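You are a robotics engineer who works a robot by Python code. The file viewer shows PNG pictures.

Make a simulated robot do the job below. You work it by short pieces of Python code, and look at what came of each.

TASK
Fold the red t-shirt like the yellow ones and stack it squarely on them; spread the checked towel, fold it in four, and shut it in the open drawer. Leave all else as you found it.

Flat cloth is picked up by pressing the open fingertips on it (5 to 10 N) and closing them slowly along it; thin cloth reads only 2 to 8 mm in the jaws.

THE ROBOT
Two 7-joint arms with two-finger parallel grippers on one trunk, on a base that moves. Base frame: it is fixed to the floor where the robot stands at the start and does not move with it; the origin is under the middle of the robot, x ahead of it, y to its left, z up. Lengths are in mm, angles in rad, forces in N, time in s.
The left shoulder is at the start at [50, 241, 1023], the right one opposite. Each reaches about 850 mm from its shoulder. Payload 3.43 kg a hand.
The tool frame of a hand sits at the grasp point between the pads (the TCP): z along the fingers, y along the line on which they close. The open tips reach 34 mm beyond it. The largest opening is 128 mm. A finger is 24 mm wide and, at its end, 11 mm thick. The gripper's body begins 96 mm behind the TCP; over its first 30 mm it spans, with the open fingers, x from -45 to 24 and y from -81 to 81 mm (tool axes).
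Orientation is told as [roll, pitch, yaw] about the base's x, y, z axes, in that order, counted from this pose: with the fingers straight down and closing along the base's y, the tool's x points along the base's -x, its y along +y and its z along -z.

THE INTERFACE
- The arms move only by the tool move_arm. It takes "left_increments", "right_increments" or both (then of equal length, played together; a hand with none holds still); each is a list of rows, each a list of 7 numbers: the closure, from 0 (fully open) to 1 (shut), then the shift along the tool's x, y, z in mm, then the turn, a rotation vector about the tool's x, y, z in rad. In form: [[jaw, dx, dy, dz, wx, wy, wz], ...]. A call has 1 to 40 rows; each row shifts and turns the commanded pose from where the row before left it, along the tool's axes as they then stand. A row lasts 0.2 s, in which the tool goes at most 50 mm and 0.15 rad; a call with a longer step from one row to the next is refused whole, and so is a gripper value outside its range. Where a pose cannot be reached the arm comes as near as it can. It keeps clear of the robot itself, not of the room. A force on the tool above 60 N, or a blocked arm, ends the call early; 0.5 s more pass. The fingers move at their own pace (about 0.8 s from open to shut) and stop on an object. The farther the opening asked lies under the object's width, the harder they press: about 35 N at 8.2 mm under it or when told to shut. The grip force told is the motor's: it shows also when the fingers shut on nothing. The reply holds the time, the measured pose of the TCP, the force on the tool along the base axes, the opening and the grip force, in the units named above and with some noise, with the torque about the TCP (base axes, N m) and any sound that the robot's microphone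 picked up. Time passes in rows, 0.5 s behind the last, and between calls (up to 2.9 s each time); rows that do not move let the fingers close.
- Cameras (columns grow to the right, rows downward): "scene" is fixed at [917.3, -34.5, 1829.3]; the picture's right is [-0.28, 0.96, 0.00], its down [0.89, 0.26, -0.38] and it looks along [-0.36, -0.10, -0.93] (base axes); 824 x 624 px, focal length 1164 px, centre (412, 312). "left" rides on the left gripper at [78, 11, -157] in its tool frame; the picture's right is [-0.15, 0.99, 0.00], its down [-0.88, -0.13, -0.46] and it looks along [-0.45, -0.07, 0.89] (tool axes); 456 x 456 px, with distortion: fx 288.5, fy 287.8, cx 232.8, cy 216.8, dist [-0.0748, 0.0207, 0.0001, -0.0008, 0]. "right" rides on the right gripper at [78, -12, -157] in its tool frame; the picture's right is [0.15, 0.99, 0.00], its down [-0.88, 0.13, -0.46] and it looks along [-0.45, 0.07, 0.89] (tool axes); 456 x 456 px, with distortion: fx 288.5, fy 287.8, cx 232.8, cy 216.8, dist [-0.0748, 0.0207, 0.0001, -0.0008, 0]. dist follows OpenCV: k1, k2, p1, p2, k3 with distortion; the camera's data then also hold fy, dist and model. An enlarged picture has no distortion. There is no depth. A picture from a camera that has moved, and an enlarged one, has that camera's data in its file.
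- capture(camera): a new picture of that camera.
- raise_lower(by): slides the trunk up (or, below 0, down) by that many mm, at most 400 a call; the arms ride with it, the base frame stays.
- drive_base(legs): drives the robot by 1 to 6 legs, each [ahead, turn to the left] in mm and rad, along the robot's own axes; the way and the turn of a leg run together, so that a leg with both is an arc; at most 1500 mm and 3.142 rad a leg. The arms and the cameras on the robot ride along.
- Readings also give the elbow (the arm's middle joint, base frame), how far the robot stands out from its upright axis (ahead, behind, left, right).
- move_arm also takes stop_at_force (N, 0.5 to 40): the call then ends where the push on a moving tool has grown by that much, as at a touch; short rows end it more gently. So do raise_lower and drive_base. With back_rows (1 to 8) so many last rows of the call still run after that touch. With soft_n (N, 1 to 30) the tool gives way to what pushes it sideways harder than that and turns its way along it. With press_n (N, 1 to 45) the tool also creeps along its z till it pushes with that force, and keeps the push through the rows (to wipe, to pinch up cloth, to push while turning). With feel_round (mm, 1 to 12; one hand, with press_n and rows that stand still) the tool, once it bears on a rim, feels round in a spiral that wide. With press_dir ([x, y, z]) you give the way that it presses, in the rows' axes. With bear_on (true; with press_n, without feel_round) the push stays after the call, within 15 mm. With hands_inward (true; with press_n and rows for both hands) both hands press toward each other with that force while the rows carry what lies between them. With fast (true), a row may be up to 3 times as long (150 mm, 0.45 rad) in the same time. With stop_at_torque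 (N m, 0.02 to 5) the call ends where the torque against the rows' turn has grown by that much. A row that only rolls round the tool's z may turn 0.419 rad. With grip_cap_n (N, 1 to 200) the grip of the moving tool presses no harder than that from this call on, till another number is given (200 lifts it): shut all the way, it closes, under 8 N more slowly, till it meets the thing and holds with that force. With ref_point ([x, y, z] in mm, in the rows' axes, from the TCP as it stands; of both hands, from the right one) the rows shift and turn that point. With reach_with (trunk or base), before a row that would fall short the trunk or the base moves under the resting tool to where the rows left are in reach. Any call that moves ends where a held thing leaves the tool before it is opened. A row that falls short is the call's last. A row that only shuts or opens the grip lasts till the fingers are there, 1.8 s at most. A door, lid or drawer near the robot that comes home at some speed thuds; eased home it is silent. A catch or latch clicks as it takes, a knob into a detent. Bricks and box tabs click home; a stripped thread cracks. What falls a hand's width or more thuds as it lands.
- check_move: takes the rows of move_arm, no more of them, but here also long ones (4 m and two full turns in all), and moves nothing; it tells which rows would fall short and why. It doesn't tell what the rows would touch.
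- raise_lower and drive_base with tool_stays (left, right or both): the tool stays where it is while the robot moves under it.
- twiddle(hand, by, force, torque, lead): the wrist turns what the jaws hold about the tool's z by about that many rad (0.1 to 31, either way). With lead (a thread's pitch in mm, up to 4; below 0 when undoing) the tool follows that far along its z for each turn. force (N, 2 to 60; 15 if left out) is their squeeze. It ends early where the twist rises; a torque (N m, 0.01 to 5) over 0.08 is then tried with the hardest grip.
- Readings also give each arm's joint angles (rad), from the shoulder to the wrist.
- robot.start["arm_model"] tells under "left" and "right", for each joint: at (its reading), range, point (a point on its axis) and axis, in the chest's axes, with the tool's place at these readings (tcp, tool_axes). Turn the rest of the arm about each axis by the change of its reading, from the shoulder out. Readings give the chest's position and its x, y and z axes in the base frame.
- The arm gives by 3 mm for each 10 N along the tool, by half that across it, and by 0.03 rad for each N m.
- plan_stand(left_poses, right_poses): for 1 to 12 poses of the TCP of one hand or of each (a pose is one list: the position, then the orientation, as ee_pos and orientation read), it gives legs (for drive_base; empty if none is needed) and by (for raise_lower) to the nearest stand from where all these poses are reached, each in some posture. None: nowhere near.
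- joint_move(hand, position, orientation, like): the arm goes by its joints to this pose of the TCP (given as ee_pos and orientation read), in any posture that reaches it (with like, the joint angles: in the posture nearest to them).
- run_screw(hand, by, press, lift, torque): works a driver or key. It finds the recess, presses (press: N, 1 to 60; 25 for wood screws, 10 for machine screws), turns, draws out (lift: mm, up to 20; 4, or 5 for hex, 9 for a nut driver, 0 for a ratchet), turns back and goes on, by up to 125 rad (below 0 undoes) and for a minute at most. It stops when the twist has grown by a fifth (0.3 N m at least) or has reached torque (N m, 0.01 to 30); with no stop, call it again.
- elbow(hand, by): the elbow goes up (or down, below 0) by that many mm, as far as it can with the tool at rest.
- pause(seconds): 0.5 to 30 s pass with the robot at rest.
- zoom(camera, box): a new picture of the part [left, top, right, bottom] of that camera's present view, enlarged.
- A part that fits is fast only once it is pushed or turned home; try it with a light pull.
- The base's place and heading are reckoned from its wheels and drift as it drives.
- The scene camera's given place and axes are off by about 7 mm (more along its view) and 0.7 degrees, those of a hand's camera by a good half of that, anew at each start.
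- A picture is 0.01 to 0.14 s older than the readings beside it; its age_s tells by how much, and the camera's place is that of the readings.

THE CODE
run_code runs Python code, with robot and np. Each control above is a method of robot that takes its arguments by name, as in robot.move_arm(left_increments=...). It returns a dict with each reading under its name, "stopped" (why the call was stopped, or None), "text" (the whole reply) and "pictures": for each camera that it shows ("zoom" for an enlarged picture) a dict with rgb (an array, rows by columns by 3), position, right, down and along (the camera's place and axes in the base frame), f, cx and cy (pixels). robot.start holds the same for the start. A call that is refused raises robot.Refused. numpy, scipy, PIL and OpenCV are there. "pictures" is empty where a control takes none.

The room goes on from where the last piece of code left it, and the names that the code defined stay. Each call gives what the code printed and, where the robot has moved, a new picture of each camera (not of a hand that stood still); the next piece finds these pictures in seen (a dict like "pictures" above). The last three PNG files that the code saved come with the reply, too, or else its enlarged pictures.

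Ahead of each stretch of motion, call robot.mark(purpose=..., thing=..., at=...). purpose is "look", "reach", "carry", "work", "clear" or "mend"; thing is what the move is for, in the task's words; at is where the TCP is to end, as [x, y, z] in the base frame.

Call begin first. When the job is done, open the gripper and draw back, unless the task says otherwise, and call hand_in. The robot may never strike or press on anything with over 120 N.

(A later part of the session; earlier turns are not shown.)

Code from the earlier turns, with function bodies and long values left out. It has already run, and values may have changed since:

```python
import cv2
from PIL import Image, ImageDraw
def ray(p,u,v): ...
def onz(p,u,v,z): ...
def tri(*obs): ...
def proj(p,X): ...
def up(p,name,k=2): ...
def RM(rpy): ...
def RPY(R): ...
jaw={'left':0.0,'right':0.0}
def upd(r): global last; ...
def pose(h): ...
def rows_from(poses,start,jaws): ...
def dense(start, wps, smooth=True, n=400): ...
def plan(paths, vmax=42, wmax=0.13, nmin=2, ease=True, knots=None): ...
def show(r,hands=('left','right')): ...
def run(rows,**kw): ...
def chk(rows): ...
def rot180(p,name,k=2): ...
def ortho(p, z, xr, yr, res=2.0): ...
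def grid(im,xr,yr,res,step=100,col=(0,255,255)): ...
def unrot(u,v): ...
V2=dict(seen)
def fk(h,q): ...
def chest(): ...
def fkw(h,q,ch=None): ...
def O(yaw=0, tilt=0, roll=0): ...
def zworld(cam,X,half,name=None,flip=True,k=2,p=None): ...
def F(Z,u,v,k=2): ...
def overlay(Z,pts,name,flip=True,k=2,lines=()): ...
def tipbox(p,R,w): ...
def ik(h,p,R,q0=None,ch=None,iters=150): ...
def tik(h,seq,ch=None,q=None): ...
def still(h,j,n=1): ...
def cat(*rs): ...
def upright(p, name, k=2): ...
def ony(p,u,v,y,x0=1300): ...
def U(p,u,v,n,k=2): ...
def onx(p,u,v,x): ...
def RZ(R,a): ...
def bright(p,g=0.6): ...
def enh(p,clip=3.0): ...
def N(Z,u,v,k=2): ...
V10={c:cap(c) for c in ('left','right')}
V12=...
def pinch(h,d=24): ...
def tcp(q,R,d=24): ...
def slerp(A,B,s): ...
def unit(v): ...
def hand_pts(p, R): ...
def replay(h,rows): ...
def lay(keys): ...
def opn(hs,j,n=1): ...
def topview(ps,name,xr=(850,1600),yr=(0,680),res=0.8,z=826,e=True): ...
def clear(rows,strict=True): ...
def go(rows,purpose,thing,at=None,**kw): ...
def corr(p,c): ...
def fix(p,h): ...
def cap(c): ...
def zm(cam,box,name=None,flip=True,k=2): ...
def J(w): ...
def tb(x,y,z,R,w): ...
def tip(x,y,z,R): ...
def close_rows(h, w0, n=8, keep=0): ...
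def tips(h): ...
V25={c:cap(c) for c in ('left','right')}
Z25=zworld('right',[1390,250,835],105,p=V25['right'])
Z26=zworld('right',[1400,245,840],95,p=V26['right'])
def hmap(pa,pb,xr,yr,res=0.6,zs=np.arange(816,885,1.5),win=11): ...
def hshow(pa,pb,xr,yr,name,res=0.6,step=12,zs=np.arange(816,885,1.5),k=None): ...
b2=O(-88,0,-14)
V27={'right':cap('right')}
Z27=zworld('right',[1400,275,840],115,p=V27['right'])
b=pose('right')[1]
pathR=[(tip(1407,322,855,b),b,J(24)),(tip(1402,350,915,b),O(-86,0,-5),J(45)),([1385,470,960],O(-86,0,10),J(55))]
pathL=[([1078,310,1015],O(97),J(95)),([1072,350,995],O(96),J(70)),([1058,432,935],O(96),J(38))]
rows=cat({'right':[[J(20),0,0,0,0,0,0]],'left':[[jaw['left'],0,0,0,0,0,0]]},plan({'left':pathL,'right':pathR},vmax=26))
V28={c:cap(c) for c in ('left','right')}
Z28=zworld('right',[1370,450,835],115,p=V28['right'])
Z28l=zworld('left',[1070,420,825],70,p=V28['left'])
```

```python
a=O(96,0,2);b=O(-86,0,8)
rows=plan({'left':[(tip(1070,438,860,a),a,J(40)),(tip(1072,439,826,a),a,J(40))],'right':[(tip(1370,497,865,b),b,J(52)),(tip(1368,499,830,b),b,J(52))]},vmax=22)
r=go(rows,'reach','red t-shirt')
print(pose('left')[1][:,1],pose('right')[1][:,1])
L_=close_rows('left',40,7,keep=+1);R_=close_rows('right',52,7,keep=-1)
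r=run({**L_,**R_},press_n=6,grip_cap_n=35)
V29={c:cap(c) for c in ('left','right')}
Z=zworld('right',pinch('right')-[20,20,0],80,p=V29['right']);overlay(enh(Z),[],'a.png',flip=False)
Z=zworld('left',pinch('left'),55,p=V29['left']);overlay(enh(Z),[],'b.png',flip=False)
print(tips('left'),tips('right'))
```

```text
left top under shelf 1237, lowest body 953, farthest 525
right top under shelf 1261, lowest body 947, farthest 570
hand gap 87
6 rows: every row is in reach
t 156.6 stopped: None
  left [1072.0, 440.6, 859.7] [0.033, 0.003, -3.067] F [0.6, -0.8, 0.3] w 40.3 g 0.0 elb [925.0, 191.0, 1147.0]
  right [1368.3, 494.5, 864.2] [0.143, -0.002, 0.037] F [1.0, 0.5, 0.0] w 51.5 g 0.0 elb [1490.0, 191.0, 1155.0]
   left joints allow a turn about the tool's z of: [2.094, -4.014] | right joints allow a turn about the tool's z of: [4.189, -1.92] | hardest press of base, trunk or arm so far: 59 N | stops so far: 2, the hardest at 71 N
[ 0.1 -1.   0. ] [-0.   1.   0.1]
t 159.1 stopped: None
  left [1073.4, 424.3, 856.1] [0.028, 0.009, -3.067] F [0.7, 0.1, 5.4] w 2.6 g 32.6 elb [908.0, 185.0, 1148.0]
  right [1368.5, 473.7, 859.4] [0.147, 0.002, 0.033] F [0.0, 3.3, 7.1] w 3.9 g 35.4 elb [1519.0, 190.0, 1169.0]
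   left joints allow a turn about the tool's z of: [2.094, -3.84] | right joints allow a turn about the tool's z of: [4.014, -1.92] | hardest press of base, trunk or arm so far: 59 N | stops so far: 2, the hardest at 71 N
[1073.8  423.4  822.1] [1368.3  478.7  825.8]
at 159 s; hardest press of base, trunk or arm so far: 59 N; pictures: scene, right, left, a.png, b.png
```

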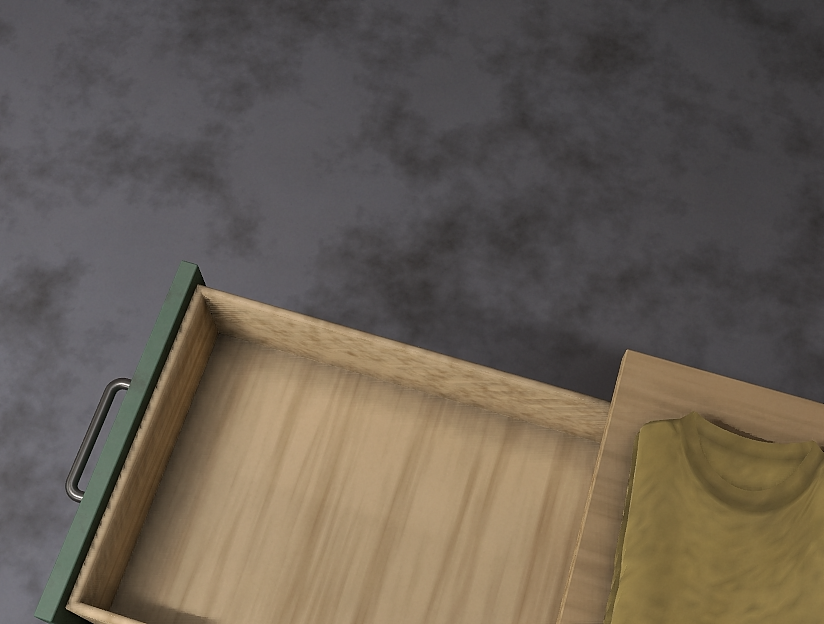

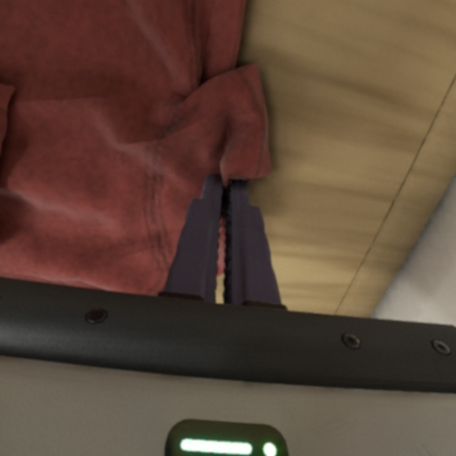

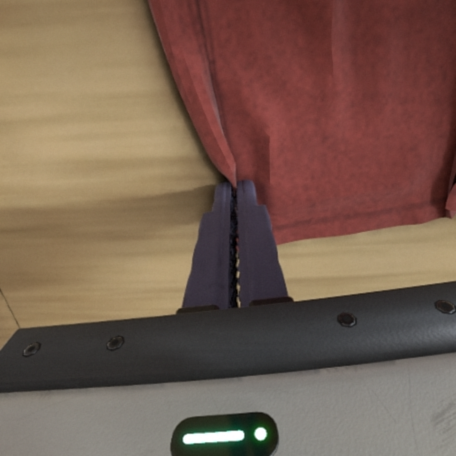

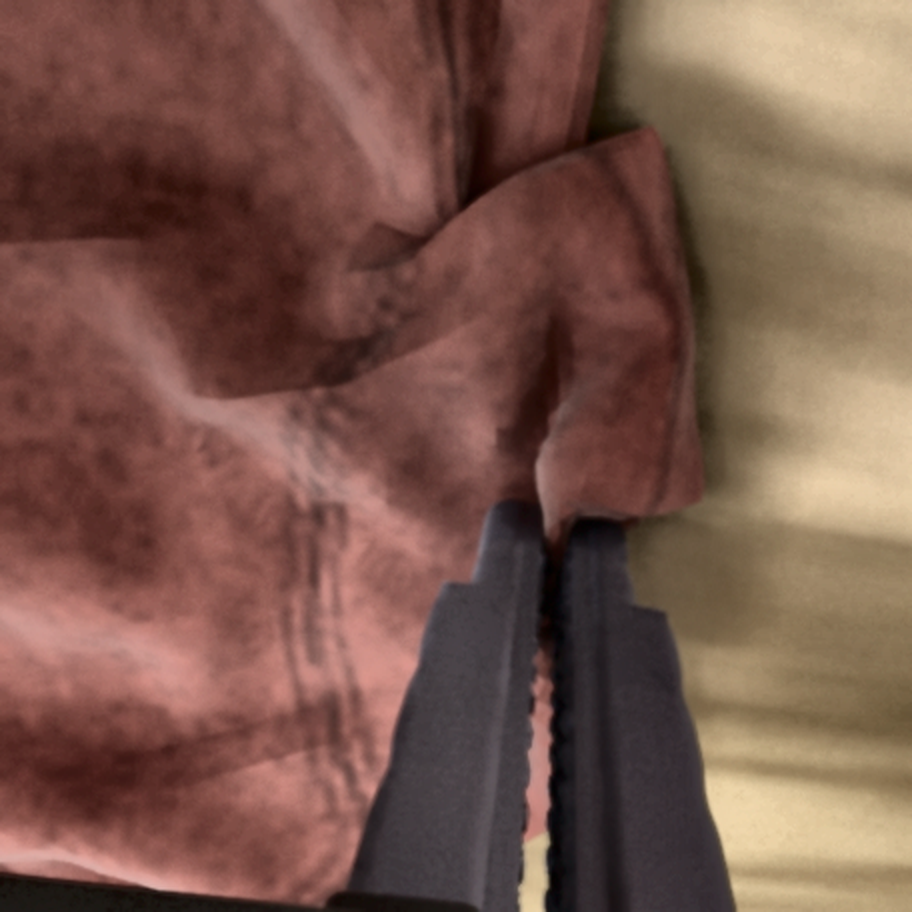

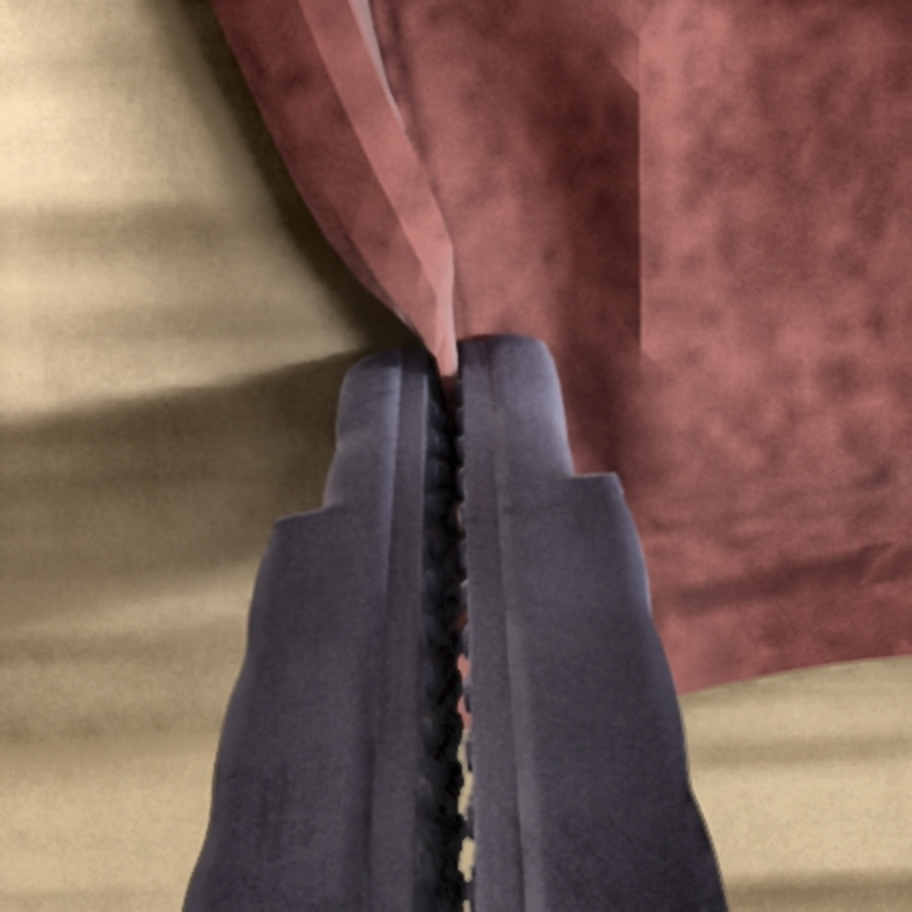

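```python
pL=[];pR=[]
for (xl,yl,zl,rl),(xr_,yr_,zr,rr) in [((1074,418,848,-6),(1369,466,868,12)),((1075,398,862,-16),(1372,420,888,19)),((1076,376,852,-28),(1375,374,872,27)),((1077,366,834,-35),(1377,352,846,32))]:
    a=O(96,0,rl);b=O(-86,0,rr);pL.append((tip(xl,yl,zl,a),a,1));pR.append((tip(xr_,yr_,zr,b),b,1))
rows=plan({'left':pL,'right':pR},vmax=16,wmax=0.08)
r=go(rows,'work','red t-shirt')
V30={c:cap(c) for c in ('left','right')}
farline=[[[1030,392.5,826],[1250,407,826],[1490,422,826]]]
overlay(enh(V30['left'],2),[],'l.png',flip=False,lines=[[[x,394+(x-1055)*.065,826] for x in range(1030,1200,10)]])
overlay(enh(V30['right'],2),[],'r.png',flip=False,lines=[[[x,394+(x-1055)*.065,826] for x in range(1240,1490,10)]])
```

```text
left top under shelf 1189, lowest body 892, farthest 505
right top under shelf 1227, lowest body 911, farthest 548
hand gap 86
14 rows: every row is in reach
t 162.2 stopped: None
  left [1078.6, 346.6, 858.8] [-0.602, -0.009, -3.068] F [-0.2, -0.6, 0.0] w 2.6 g 32.2 elb [820.0, 135.0, 1160.0]
  right [1378.6, 332.9, 871.3] [0.553, 0.0, 0.037] F [0.0, 2.2, -0.5] w 3.9 g 35.1 elb [1633.0, 150.0, 1228.0]
   left joints allow a turn about the tool's z of: [3.491, -3.665] | right joints allow a turn about the tool's z of: [3.84, -3.491] | hardest press of base, trunk or arm so far: 59 N | stops so far: 2, the hardest at 71 N
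at 162 s; hardest press of base, trunk or arm so far: 59 N; pictures: scene, right, left, l.png, r.png
```

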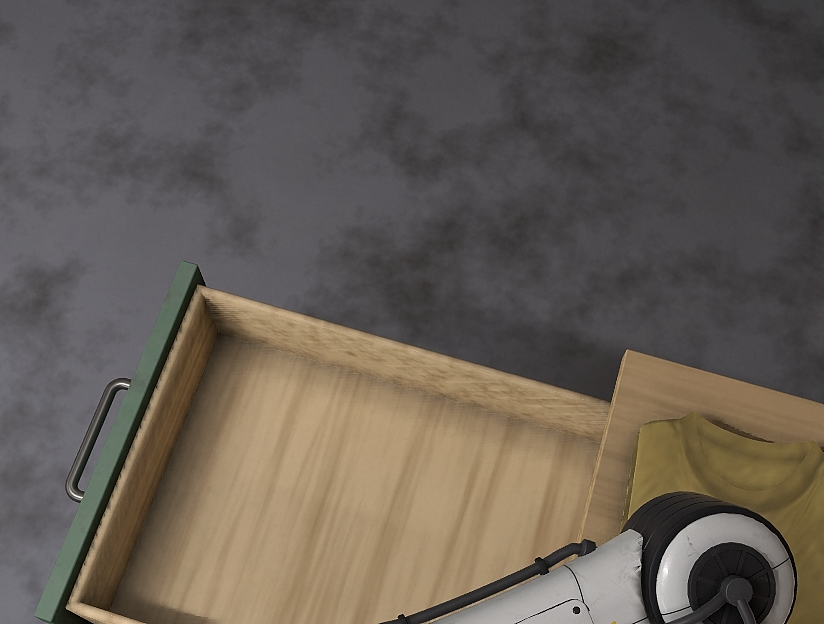

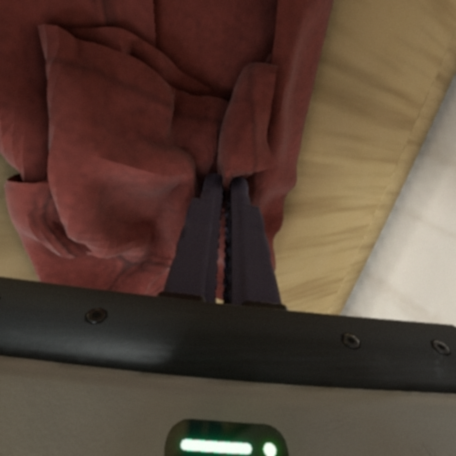

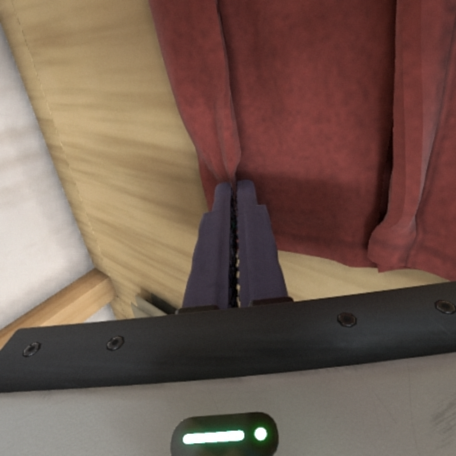

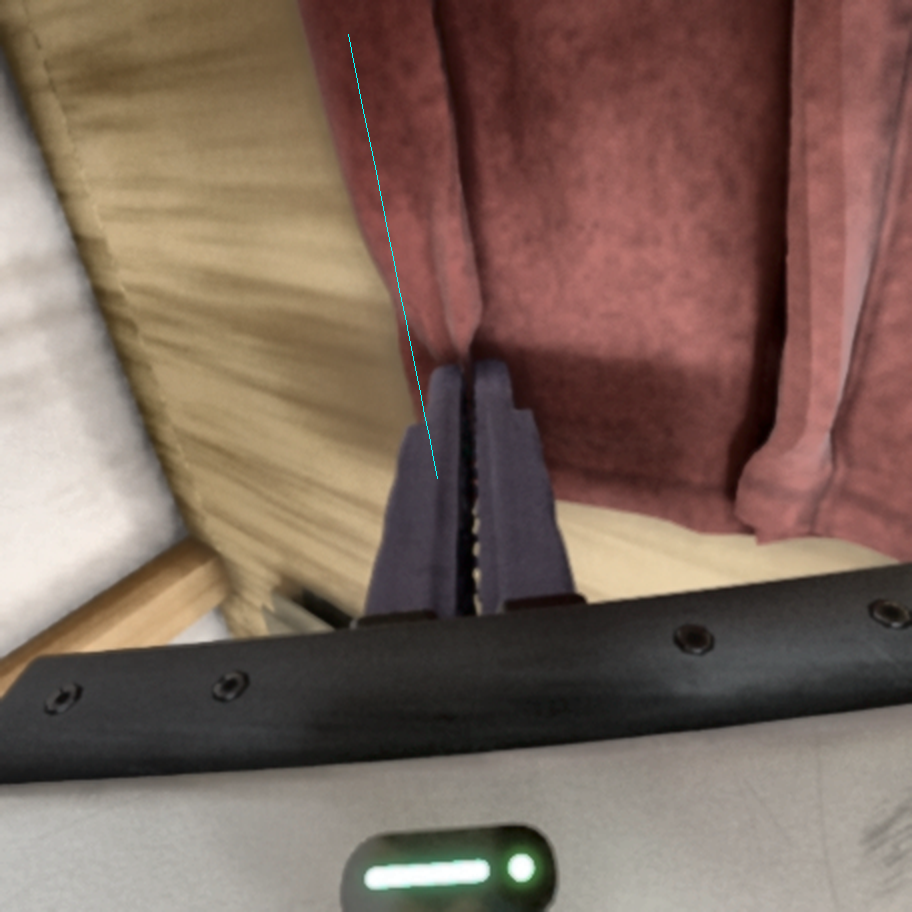

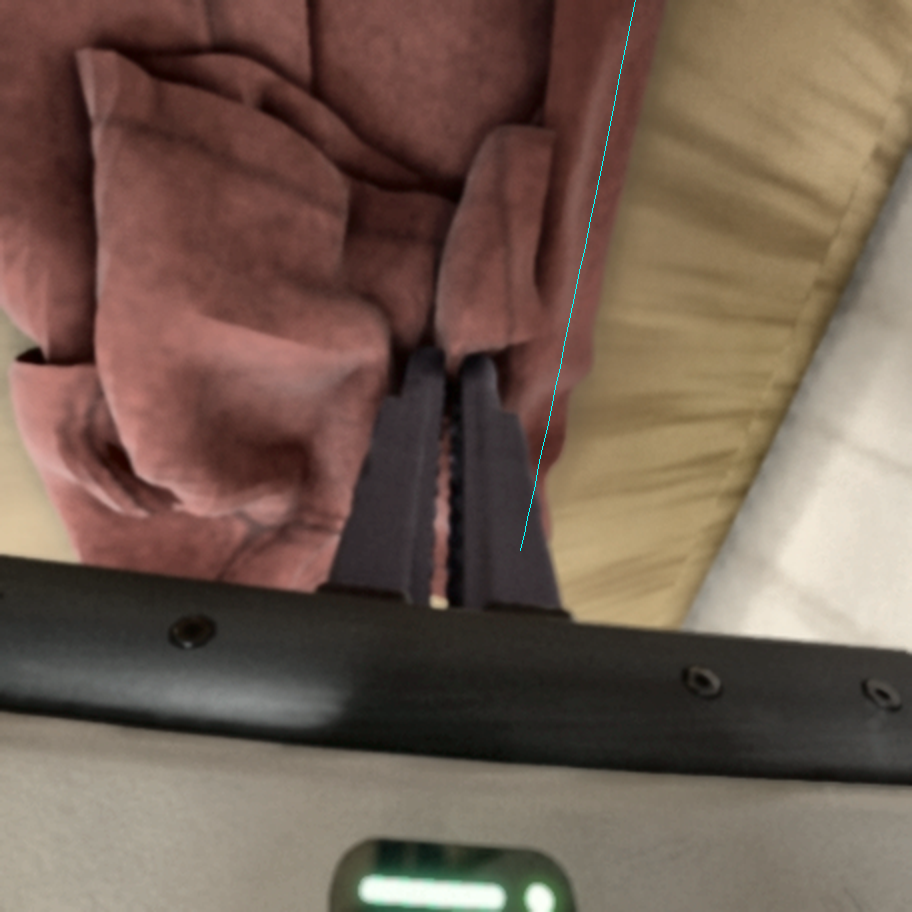

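```python
a=pose('left')[1];b=pose('right')[1]
rows=plan({'left':[(tip(1078,352,834,a),a,1)],'right':[(tip(1378,334,848,b),b,1)]},vmax=8)
r=go(rows,'work','red t-shirt')
jaw['left']=jaw['right']=J(18)
pathL=[(tip(1079,335,846,a),a,J(20)),(tip(1090,322,900,a),slerp(a,O(96),.4),J(30)),([1150,295,1060],O(95,0,0),J(110))]
pathR=[(tip(1379,318,862,b),b,J(20)),(tip(1385,310,915,b),slerp(b,O(-86),.4),J(30)),([1420,315,1040],O(-86,0,0),J(110))]
rows=cat(opn(('left','right'),J(16)),plan({'left':pathL,'right':pathR},vmax=28))
r=go(rows,'clear','red t-shirt')
V31={c:cap(c) for c in ('left','right')}
Z31l=zworld('left',[1160,305,830],160,p=V31['left']);Z31r=zworld('right',[1390,320,835],150,p=V31['right'])
def strip(ps,name,xr,yr,res=0.6,z=830,lines=()):
    ims=[]
    for p in ps:
        I=grid(ortho(enh(p,2),z,xr,yr,res),xr,yr,res,50);d=ImageDraw.Draw(I)
        for l in lines: d.line([((q[0]-xr[0])/res,(yr[1]-q[1])/res) for q in l],fill=(255,255,0))
        ims.append(np.array(I))
    Image.fromarray(np.vstack(ims)).save(name)
lns=[[(1030,197.5),(1500,228)],[(1030,392.5),(1500,423)]]
strip([Z31l,Z31r],'o.png',(980,1540),(160,460),lines=lns)
```

```text
left top under shelf 1014, lowest body 891, farthest 353
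right top under shelf 1029, lowest body 910, farthest 355
hand gap 88
3 rows: every row is in reach
t 163.2 stopped: None
  left [1079.0, 332.7, 862.3] [-0.602, -0.009, -3.07] F [0.0, 0.3, 0.4] w 2.6 g 31.6 elb [816.0, 132.0, 1161.0]
  right [1378.6, 316.4, 877.0] [0.552, 0.0, 0.037] F [-0.3, 0.9, -0.8] w 3.9 g 35.2 elb [1637.0, 147.0, 1232.0]
   left joints allow a turn about the tool's z of: [3.491, -3.665] | right joints allow a turn about the tool's z of: [3.84, -3.491] | hardest press of base, trunk or arm so far: 59 N | stops so far: 2, the hardest at 71 N
left top under shelf 1350, lowest body 893, farthest 377
right top under shelf 1330, lowest body 914, farthest 407
hand gap 64
11 rows: every row is in reach
t 166.5 stopped: None
  left [1149.5, 293.0, 1060.3] [-0.007, 0.009, -3.091] F [0.1, 0.0, -1.0] w 109.7 g 0.0 elb [883.0, 153.0, 1258.0]
  right [1419.5, 314.6, 1039.5] [-0.002, 0.0, 0.038] F [0.6, -0.1, -0.3] w 110.2 g 0.1 elb [1646.0, 118.0, 1288.0]
   left joints allow a turn about the tool's z of: [2.618, -3.84] | right joints allow a turn about the tool's z of: [4.014, -2.269] | hardest press of base, trunk or arm so far: 59 N | stops so far: 2, the hardest at 71 N
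at 166 s; hardest press of base, trunk or arm so far: 59 N; pictures: scene, right, left, o.png
```

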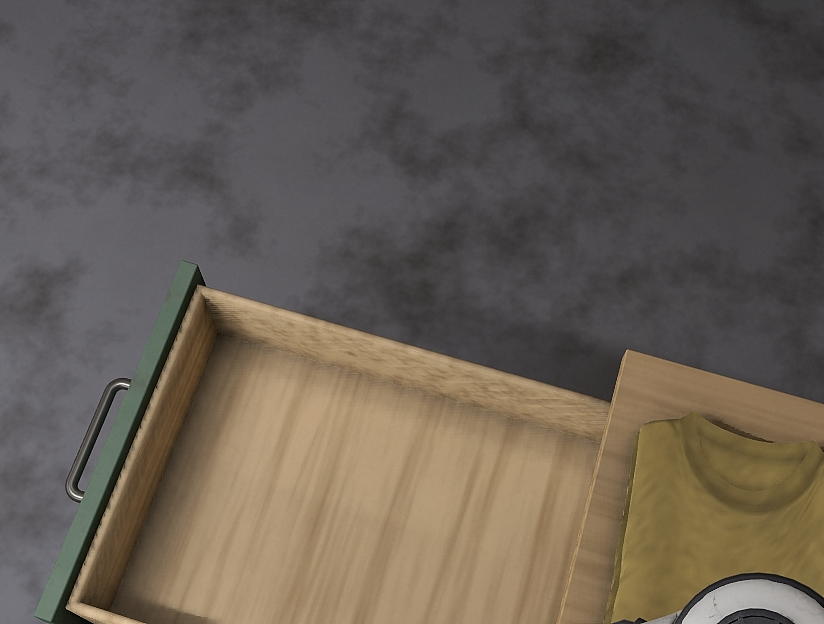

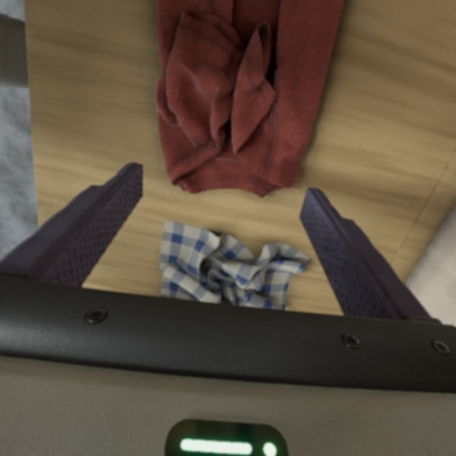

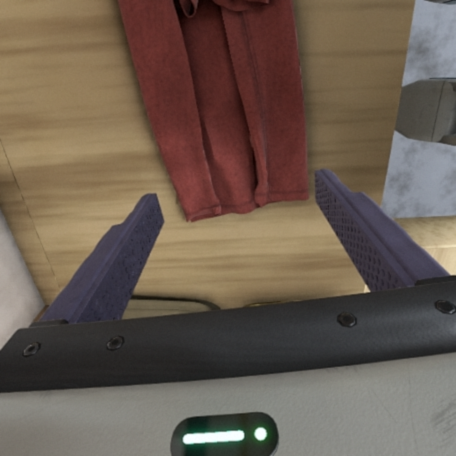

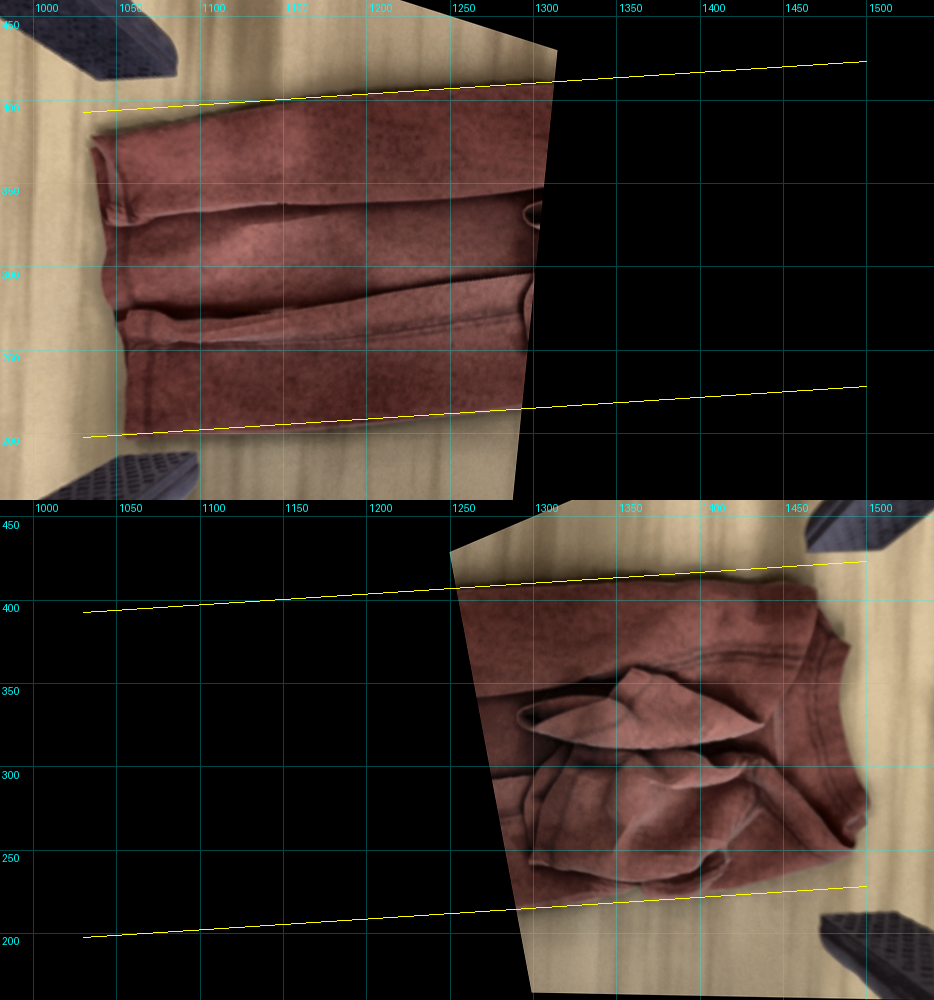

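```python
b=O(-86)
rows=plan({'right':[([1375,325,960],b,J(70))]},vmax=26)
r=go(rows,'reach','red t-shirt')
V32={'right':cap('right')}
Z32=zworld('right',[1370,310,845],110,p=V32['right']);overlay(enh(Z32),[],'a.png',flip=False)
overlay(enh(Z31r),[],'b.png',flip=False)
_=hshow(Z32,Z31r,(1270,1510),(205,430),'c.png',res=0.5,step=11)
```

```text
right top under shelf 1320, lowest body 1056, farthest 416
5 rows: every row is in reach
t 168.0 stopped: None
  right [1375.0, 325.0, 959.4] [0.005, -0.003, 0.037] F [0.5, 1.7, 1.4] w 70.2 g 0.1 elb [1611.0, 150.0, 1259.0]
   right joints allow a turn about the tool's z of: [3.84, -2.443] | hardest press of base, trunk or arm so far: 59 N | stops so far: 2, the hardest at 71 N
at 168 s; hardest press of base, trunk or arm so far: 59 N; pictures: scene, right, a.png, b.png, c.png
```

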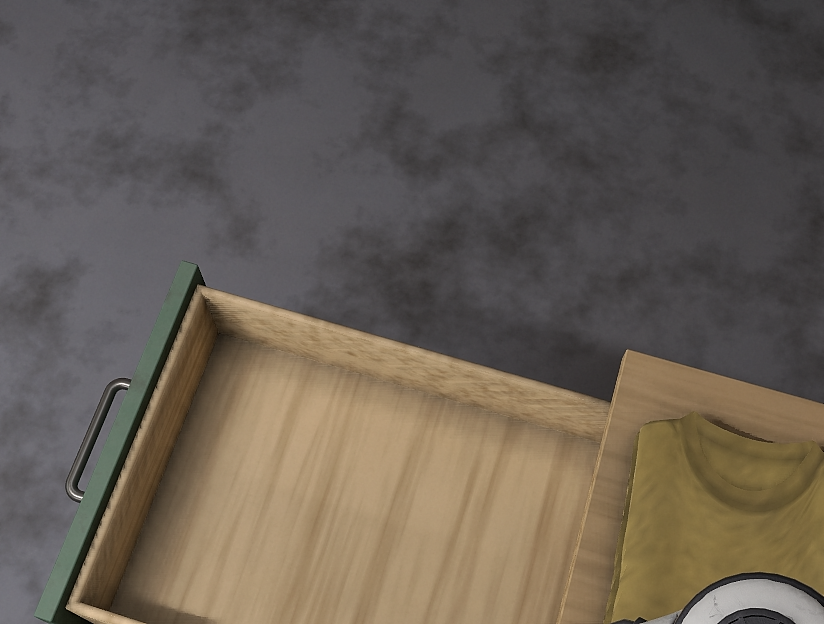

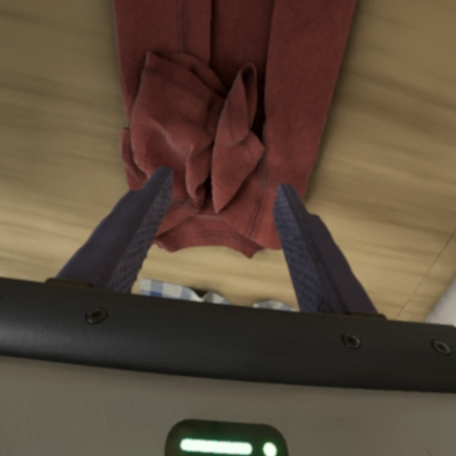

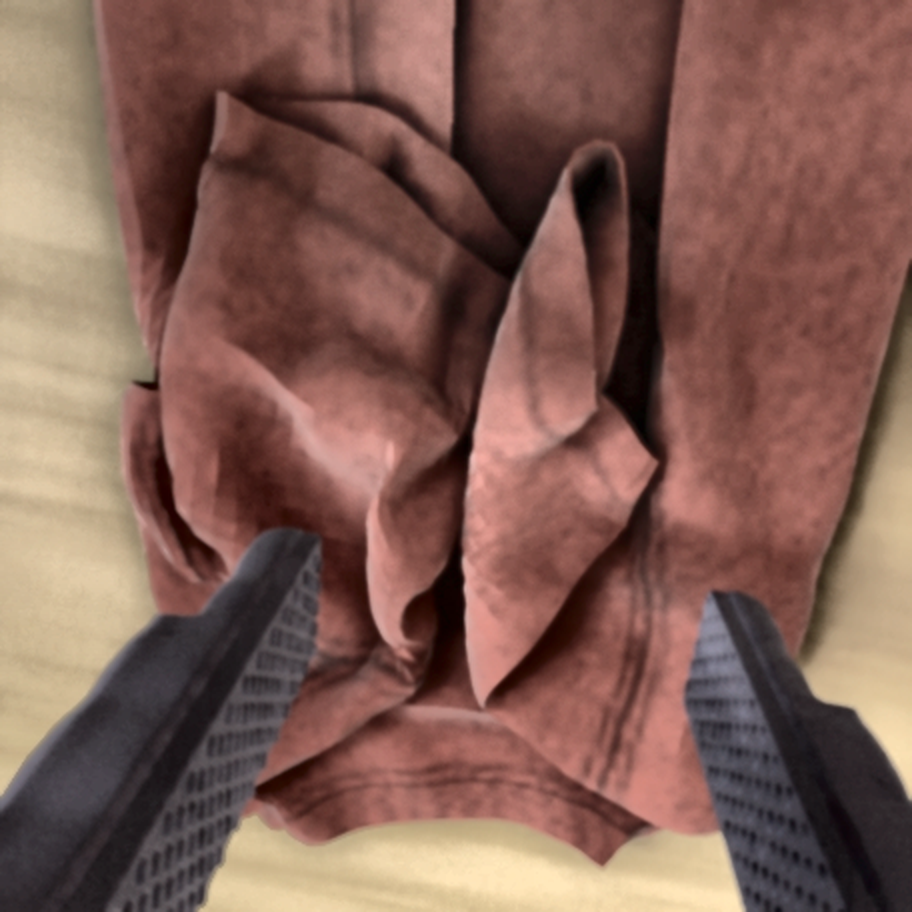

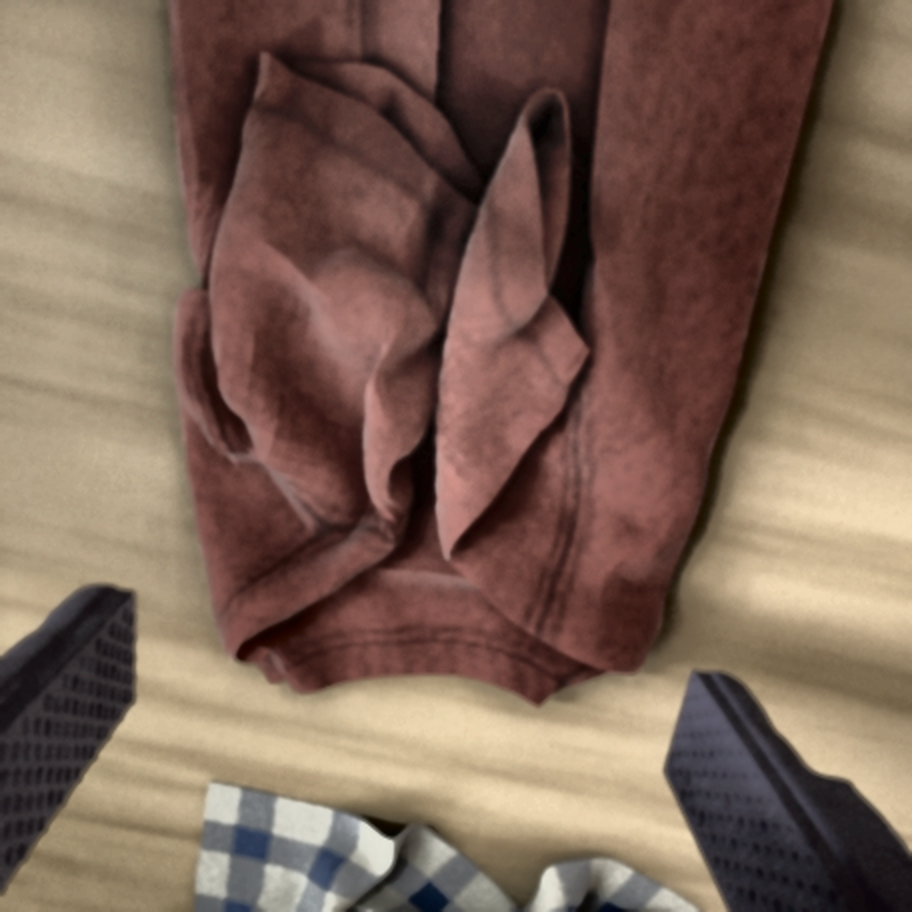

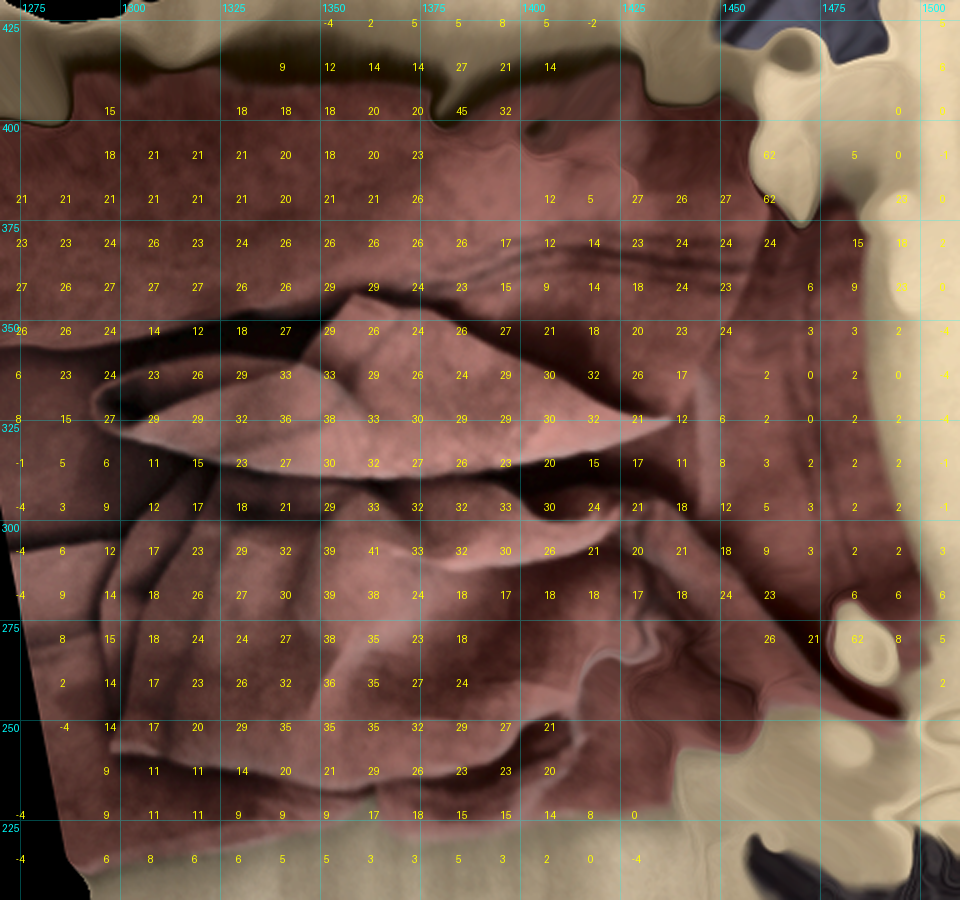

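```python
a=fix(V10['left'],'left');b=fix(V12['left'],'left')
def crop(p,box,k=4):
    im=p['rgb'][box[1]:box[3],box[0]:box[2]];return cv2.resize(im,None,fx=k,fy=k,interpolation=cv2.INTER_CUBIC)
ims=[grid(ortho(a,z,(950,1550),(-200,150),0.8),(950,1550),(-200,150),0.8,50) for z in (800,900)]
Image.fromarray(np.vstack(ims)).save('a.png')
c=fix(V10['right'],'right')
for x in (1400,1350,1300,1255): print(x,[onx(c,u,v,x) for u,v in [(62,235),(55,180),(35,168),(63,150),(50,35)]])
S2=V2['scene']
for z in (650,700,750): print(z,[onz(S2,u,v,z) for u,v in [(617,100),(630,130),(765,152),(795,110)]])
```

```text
1400 [array([1400. ,  106.2, 1103.2]), array([1400. ,  109.3, 1153.2]), array([1400. ,   96.4, 1161.1]), array([1400. ,  118.6, 1177.2]), array([1400. ,  120.9, 1246.3])]
1350 [array([1350. ,   76.5, 1062.8]), array([1350. ,   80.3, 1126. ]), array([1350. ,   64.1, 1135.9]), array([1350. ,   92.2, 1156.2]), array([1350. ,   95. , 1243.6])]
1300 [array([1300. ,   46.8, 1022.4]), array([1300. ,   51.4, 1098.8]), array([1300. ,   31.8, 1110.8]), array([1300. ,   65.8, 1135.3]), array([1300. ,   69.1, 1240.9])]
1255 [array([1255.,   20.,  986.]), array([1255. ,   25.4, 1074.3]), array([1255. ,    2.7, 1088.2]), array([1255. ,   42. , 1116.5]), array([1255. ,   45.9, 1238.5])]
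650 [array([132.2,  -9. , 650. ]), array([167.9,  14.3, 650. ]), array([153.4, 170.5, 650. ]), array([ 87.7, 194.9, 650. ])]
700 [array([165.5, -10.1, 700. ]), array([199.7,  12.2, 700. ]), array([185.8, 161.8, 700. ]), array([122.8, 185.2, 700. ])]
750 [array([198.7, -11.2, 750. ]), array([231.4,  10.1, 750. ]), array([218.2, 153.1, 750. ]), array([158. , 175.5, 750. ])]
at 168 s; hardest press of base, trunk or arm so far: 59 N; pictures: a.png
```

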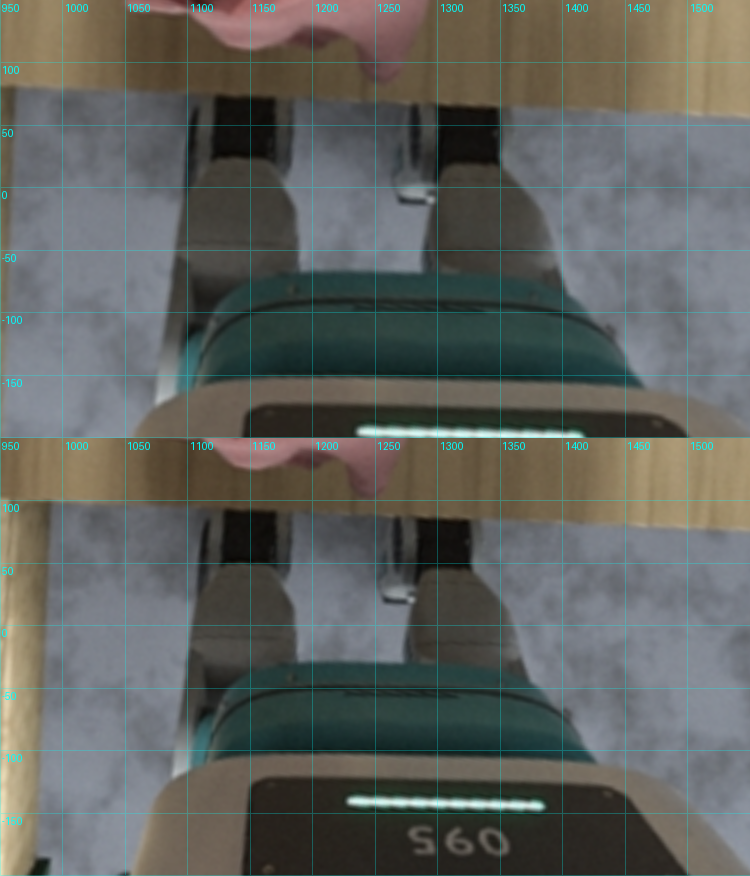

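```python
aL=O(5.7,4,0);aR=O(-174.3,2,0)
preL=[([1280,240,1050],O(55,2),J(80)),([1440,235,960],O(12,4),J(52)),(tip(1481,254,865,aL),aL,J(52))]
preR=[([1420,370,990],O(-125),J(60)),([1458,405,960],O(-168,2),J(52)),(tip(1458,392,865,aR),aR,J(52))]
def foldpath():
    pL=[];pR=[]
    for s,dx,z in [(.1,45,878),(.35,130,950),(.55,215,982),(.8,325,925),(1,396,850)]:
        a=O(5.7,4+20*s,-40*s);b=O(-174.3,2-30*s,0)
        pL.append((tip(1457-dx,252.5-.065*dx,z,a),a,1));dxr=dx*350/396;pR.append((tip(1434-dxr,390.5-.065*dxr,z,b),b,1))
    return pL,pR
pL,pR=foldpath()
gL=[(tip(1481,254,823,aL),aL,1)];gR=[(tip(1458,392,823,aR),aR,1)]
tik('left',preL+gL+pL);tik('right',preR+gR+pR)
rows=plan({'left':preL+gL+pL,'right':preR+gR+pR},vmax=40);clear(rows);c=chk(rows)
```

```text
left [1280  240 1050] [1.93, 0.17, -1.57, 1.59, -1.23, 1.65, -0.76] err 0 0.00 elbow [ 991.4  183.2 1261.8]
left [1440  235  960] [1.75, -0.34, -1.64, 1.12, -1.43, 1.54, -1.49] err 0 0.00 elbow [1146.   171.2 1202.7]
left [1481.2  251.6  898.9] [1.41, -0.37, -1.41, 1.01, -1.88, 1.62, -1.63] err 33 0.09 elbow [1154.1  168.8 1110.8]
left [1481.2  251.6  856.9] [1.35, -0.37, -1.51, 0.96, -1.88, 1.55, -1.63] err 39 0.09 elbow [1154.2  165.5 1092.7]
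left [1409.9  245.9  911.7] [1.43, -0.18, -1.44, 1.36, -1.85, 1.63, -1.55] err 0 0.00 elbow [1097.7  190.7 1111.9]
left [1319.2  237.2  982.4] [1.46, 0.22, -1.29, 1.88, -1.82, 1.63, -1.46] err 0 0.00 elbow [ 976.   200.6 1125. ]
left [1229.8  229.6 1012.5] [1.41, 0.6, -1.14, 2.21, -1.76, 1.56, -1.55] err 0 0.00 elbow [ 863.8  162.4 1118.1]
left [1114.7  220.4  952.1] [1.05, 1.25, -1.05, 2.43, -1.77, 1.06, -2.0] err 0 0.00 elbow [ 730.     5.1 1103.2]
left [1039.9  214.8  873.8] [0.75, 1.57, -1.2, 2.28, -1.47, 0.49, -2.72] err 0 0.00 elbow [ 706.5  -79.9 1143. ]
right [1420  370  990] [2.02, 0.41, -2.06, 1.35, -1.1, 1.39, -0.16] err 0 0.00 elbow [1613.3  144.  1269.9]
right [1458  405  960] [1.96, 0.37, -2.17, 1.14, -1.03, 1.38, 0.39] err 0 0.00 elbow [1601.3  155.8 1253. ]
right [1457.9  393.2  899. ] [1.89, 0.39, -2.22, 1.22, -1.07, 1.24, 0.55] err 0 0.00 elbow [1608.1  160.  1232.1]
right [1457.9  393.2  857. ] [1.81, 0.37, -2.24, 1.2, -1.09, 1.17, 0.55] err 0 0.00 elbow [1604.1  166.8 1210.5]
right [1394.3  387.3  912. ] [1.93, 0.29, -2.2, 1.28, -1.08, 1.19, 0.7] err 0 0.00 elbow [1578.1  165.9 1245.8]
right [1319.4  378.   983.6] [2.08, 0.18, -2.14, 1.36, -1.08, 1.18, 0.9] err 0 0.00 elbow [1542.9  154.1 1292.6]
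right [1244.5  369.7 1014.9] [2.14, 0.01, -2.09, 1.33, -1.09, 1.16, 1.04] err 0 0.00 elbow [1491.4  147.2 1311.6]
right [1147.6  359.1  956.5] [2.07, -0.28, -2.15, 1.23, -1.21, 1.01, 1.29] err 0 0.00 elbow [1404.2  145.9 1283.9]
right [1085.   351.8  880. ] [1.55, -0.36, -1.77, 1.06, -1.99, 1.29, 1.44] err 0 0.00 elbow [1378.9  167.5 1141. ]
left top under shelf 1350, lowest body 881, farthest 369
right top under shelf 1308, lowest body 944, farthest 527
hand gap 19
32 rows: left hand would fall short: row 13, 14, 15, 26, 27, 28, 29, 30, 31, 32 (row 13: the arm would meet the robot's body; short by 12.0 mm and 0.052 rad; another posture of the arm reaches the last pose; with reach_with the robot looks for a place from which the rows are in reach)
right hand would fall short: row 31, 32 (row 31: the arm would meet the robot's body; short by 8.0 mm and 0.0 rad; no clear posture reaches the last pose from here; it does with the tool turned by [-0.035, 0.454, 0.244] rad about the base axes; with reach_with the robot looks for a place from which the rows are in reach)
at 168 s; hardest press of base, trunk or arm so far: 59 N; pictures: scene
```

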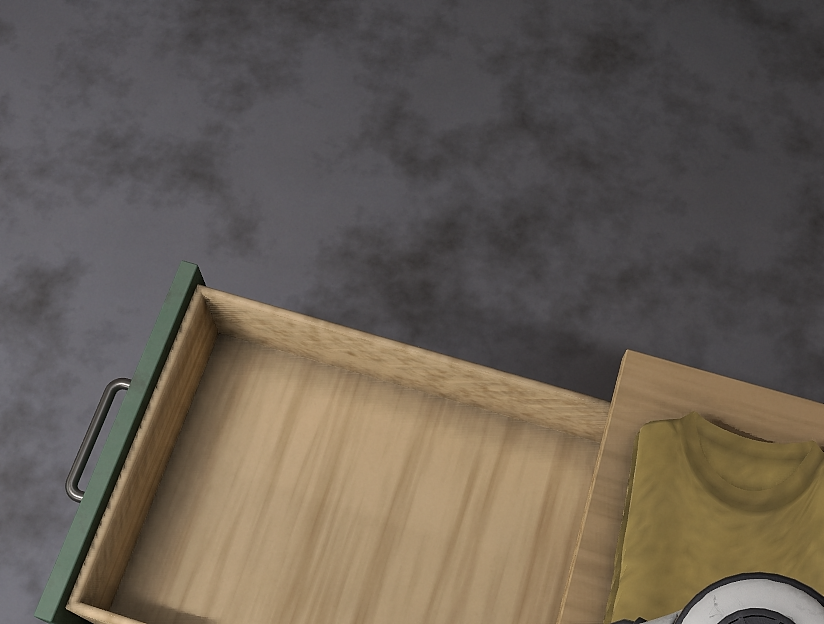

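```python
robot.mark(purpose='reach',thing='red t-shirt',at=[1534,255,960])
r=upd(robot.drive_base(legs=[[0,-0.37]]));show(r);print(r['robot x, y, heading'],r['chest position'])
aL=O(185.7,-5,0);aR=O(5.7,3,0)
preL=[([1380,355,1020],O(135,-3),J(80)),([1450,385,950],aL,J(52))]
preR=[([1510,235,965],O(-45),J(60)),([1481,245,950],aR,J(52))]
gL=[(tip(1458,392,823,aL),aL,1)];gR=[(tip(1481,254,823,aR),aR,1)]
def foldkey(s,dx,z):
    a=O(185.7,-5-8*min(1,2*s),40*s);b=O(5.7,3+8*min(1,2*s),-15*s*s);dxl=dx*350/396
    return (tip(1434-dxl,390.5-.065*dxl,z,a),a,1),(tip(1457-dx,252.5-.065*dx,z,b),b,1)
K1=[foldkey(*k) for k in [(.1,45,878),(.3,115,945),(.42,160,970)]]
rows=plan({'left':preL+gL+[k[0] for k in K1],'right':preR+gR+[k[1] for k in K1]},vmax=40);clear(rows);c=chk(rows)
```

```text
t 169.8 stopped: None
  left [1320.4, 300.8, 1059.8] [-0.005, 0.004, 2.82] F [-0.3, -1.6, -0.1] w 109.7 g 0.2 elb [1022.0, 266.0, 1258.0]
  right [1542.3, 250.4, 959.6] [0.005, -0.002, -0.33] F [0.9, 0.7, 1.3] w 70.2 g 0.1 elb [1700.0, 2.0, 1259.0]
   hardest press of base, trunk or arm so far: 59 N | stops so far: 2, the hardest at 71 N
[1257.2, -168.1, 1.179] [1255.9, -162.7, 1151.9]
left top under shelf 1350, lowest body 952, farthest 490
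right top under shelf 1130, lowest body 957, farthest 346
hand gap 12
28 rows: every row is in reach
at 170 s; hardest press of base, trunk or arm so far: 59 N; pictures: scene, right, left
```

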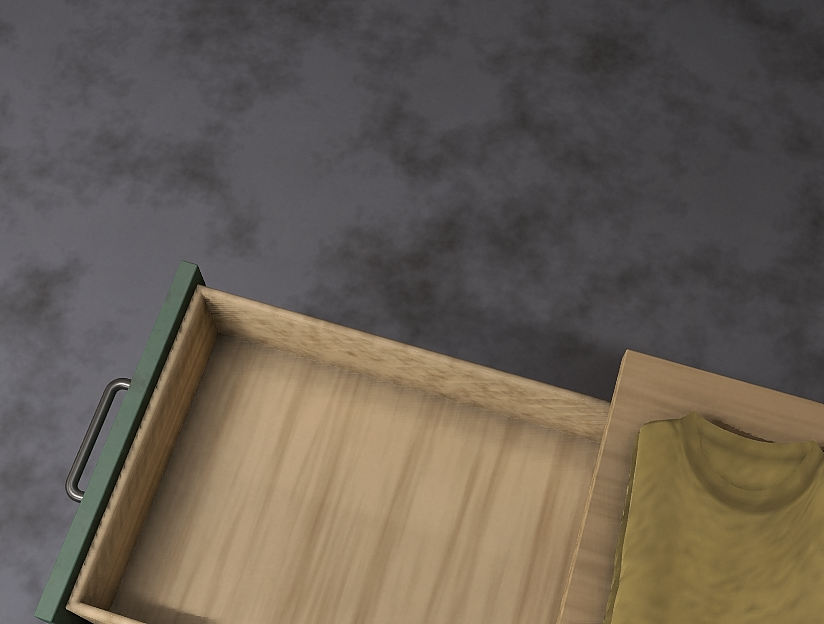

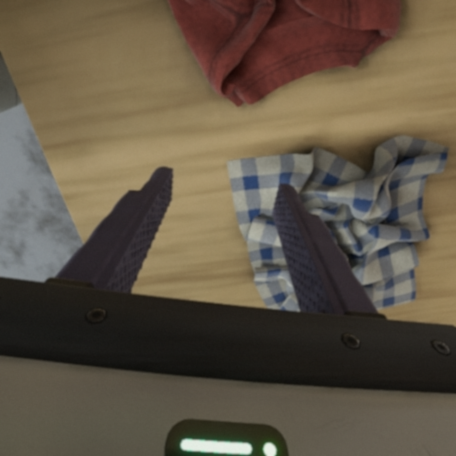

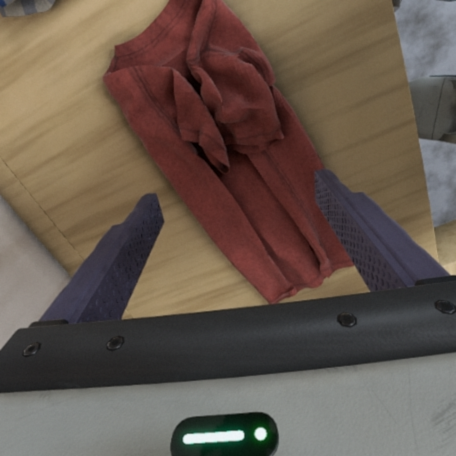

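```python
V33={c:cap(c) for c in ('left','right')}
strip([V33['left'],V33['right']],'o.png',(980,1560),(160,460),lines=lns)
from scipy.optimize import nnls
def hull_gap(A,B):
    # distance between the convex hulls of two point sets
    M=np.vstack([np.hstack([A.T,-B.T]),np.r_[np.ones(len(A)),np.zeros(len(B))][None]*1e4,np.r_[np.zeros(len(A)),np.ones(len(B))][None]*1e4])
    x,_=nnls(M,np.r_[0,0,0,1e4,1e4],maxiter=2000);return float(np.linalg.norm(M[:3]@x))
def parts(p,R):
    body=[[x,y,z] for x in (-45,24) for y in (-85,85) for z in (-96,-165)]
    cam=[[x,y,z] for x in (55,105) for y in (-35,35) for z in (-135,-200)]
    wr=[[50*np.cos(t),50*np.sin(t),z] for t in np.arange(8)*np.pi/4 for z in (-170,-285)]
    fg=[[x,y,z] for x in (-13,13) for y in (-45,45) for z in (34,-96)]
    return [p+np.array(P)@R.T for P in (body,cam,wr,fg)]
def gaps(rows):
    A=replay('left',rows['left']);B=replay('right',rows['right']);out=[]
    for a,b in zip(A,B):
        c=(a[0]+b[0])/2;out.append(min(hull_gap(P-c,Q-c) for P in parts(*a) for Q in parts(*b)))
    return np.array(out)
_clear=clear
def clear(rows):
    ok=all([_clear({h:v}) for h,v in rows.items()])
    if len(rows)==2:
        g=gaps(rows);print('hand gap %.0f in row %d'%(g.min(),g.argmin()+1));ok=ok and g.min()>20
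    return ok
aL=O(185.7,-4,0);aR=O(5.7,10,0)
preL=[([1350,385,1020],O(140,-3),J(80)),([1445,395,950],aL,J(52))]
preR=[([1525,215,965],O(-40,5),J(60)),([1483,228,950],aR,J(52))]
gL=[(tip(1458,392,823,aL),aL,1)];gR=[(tip(1481,254,825,aR),aR,1)]
def foldkey(s,dx,z):
    a=O(185.7,-4-8*min(1,2*s),40*s);b=O(5.7,10+8*min(1,2*s),-15*s*s);dxl=dx*350/396
    return (tip(1434-dxl,390.5-.065*dxl,z,a),a,1),(tip(1457-dx,252.5-.065*dx,z,b),b,1)
K1=[foldkey(*k) for k in [(.1,45,878),(.3,115,945),(.42,160,970)]]
rows=plan({'left':preL+gL+[k[0] for k in K1],'right':preR+gR+[k[1] for k in K1]},vmax=40);clear(rows);print(gaps(rows));c=chk(rows)
```

```text
left top under shelf 1355, lowest body 953, farthest 498
right top under shelf 1131, lowest body 953, farthest 345
hand gap 36 in row 3
[40.1 40.  35.8 50.1 66.9 70.1 88.7 75.3 71.8 76.1 73.7 62.2 38.4 37.5 62.9 79.4 87.6 88.  76.8 64.5 61.7 62.  62.3 62.  61.3 60.2 59.4 59. ]
28 rows: every row is in reach
at 170 s; hardest press of base, trunk or arm so far: 59 N; pictures: scene, o.png
```

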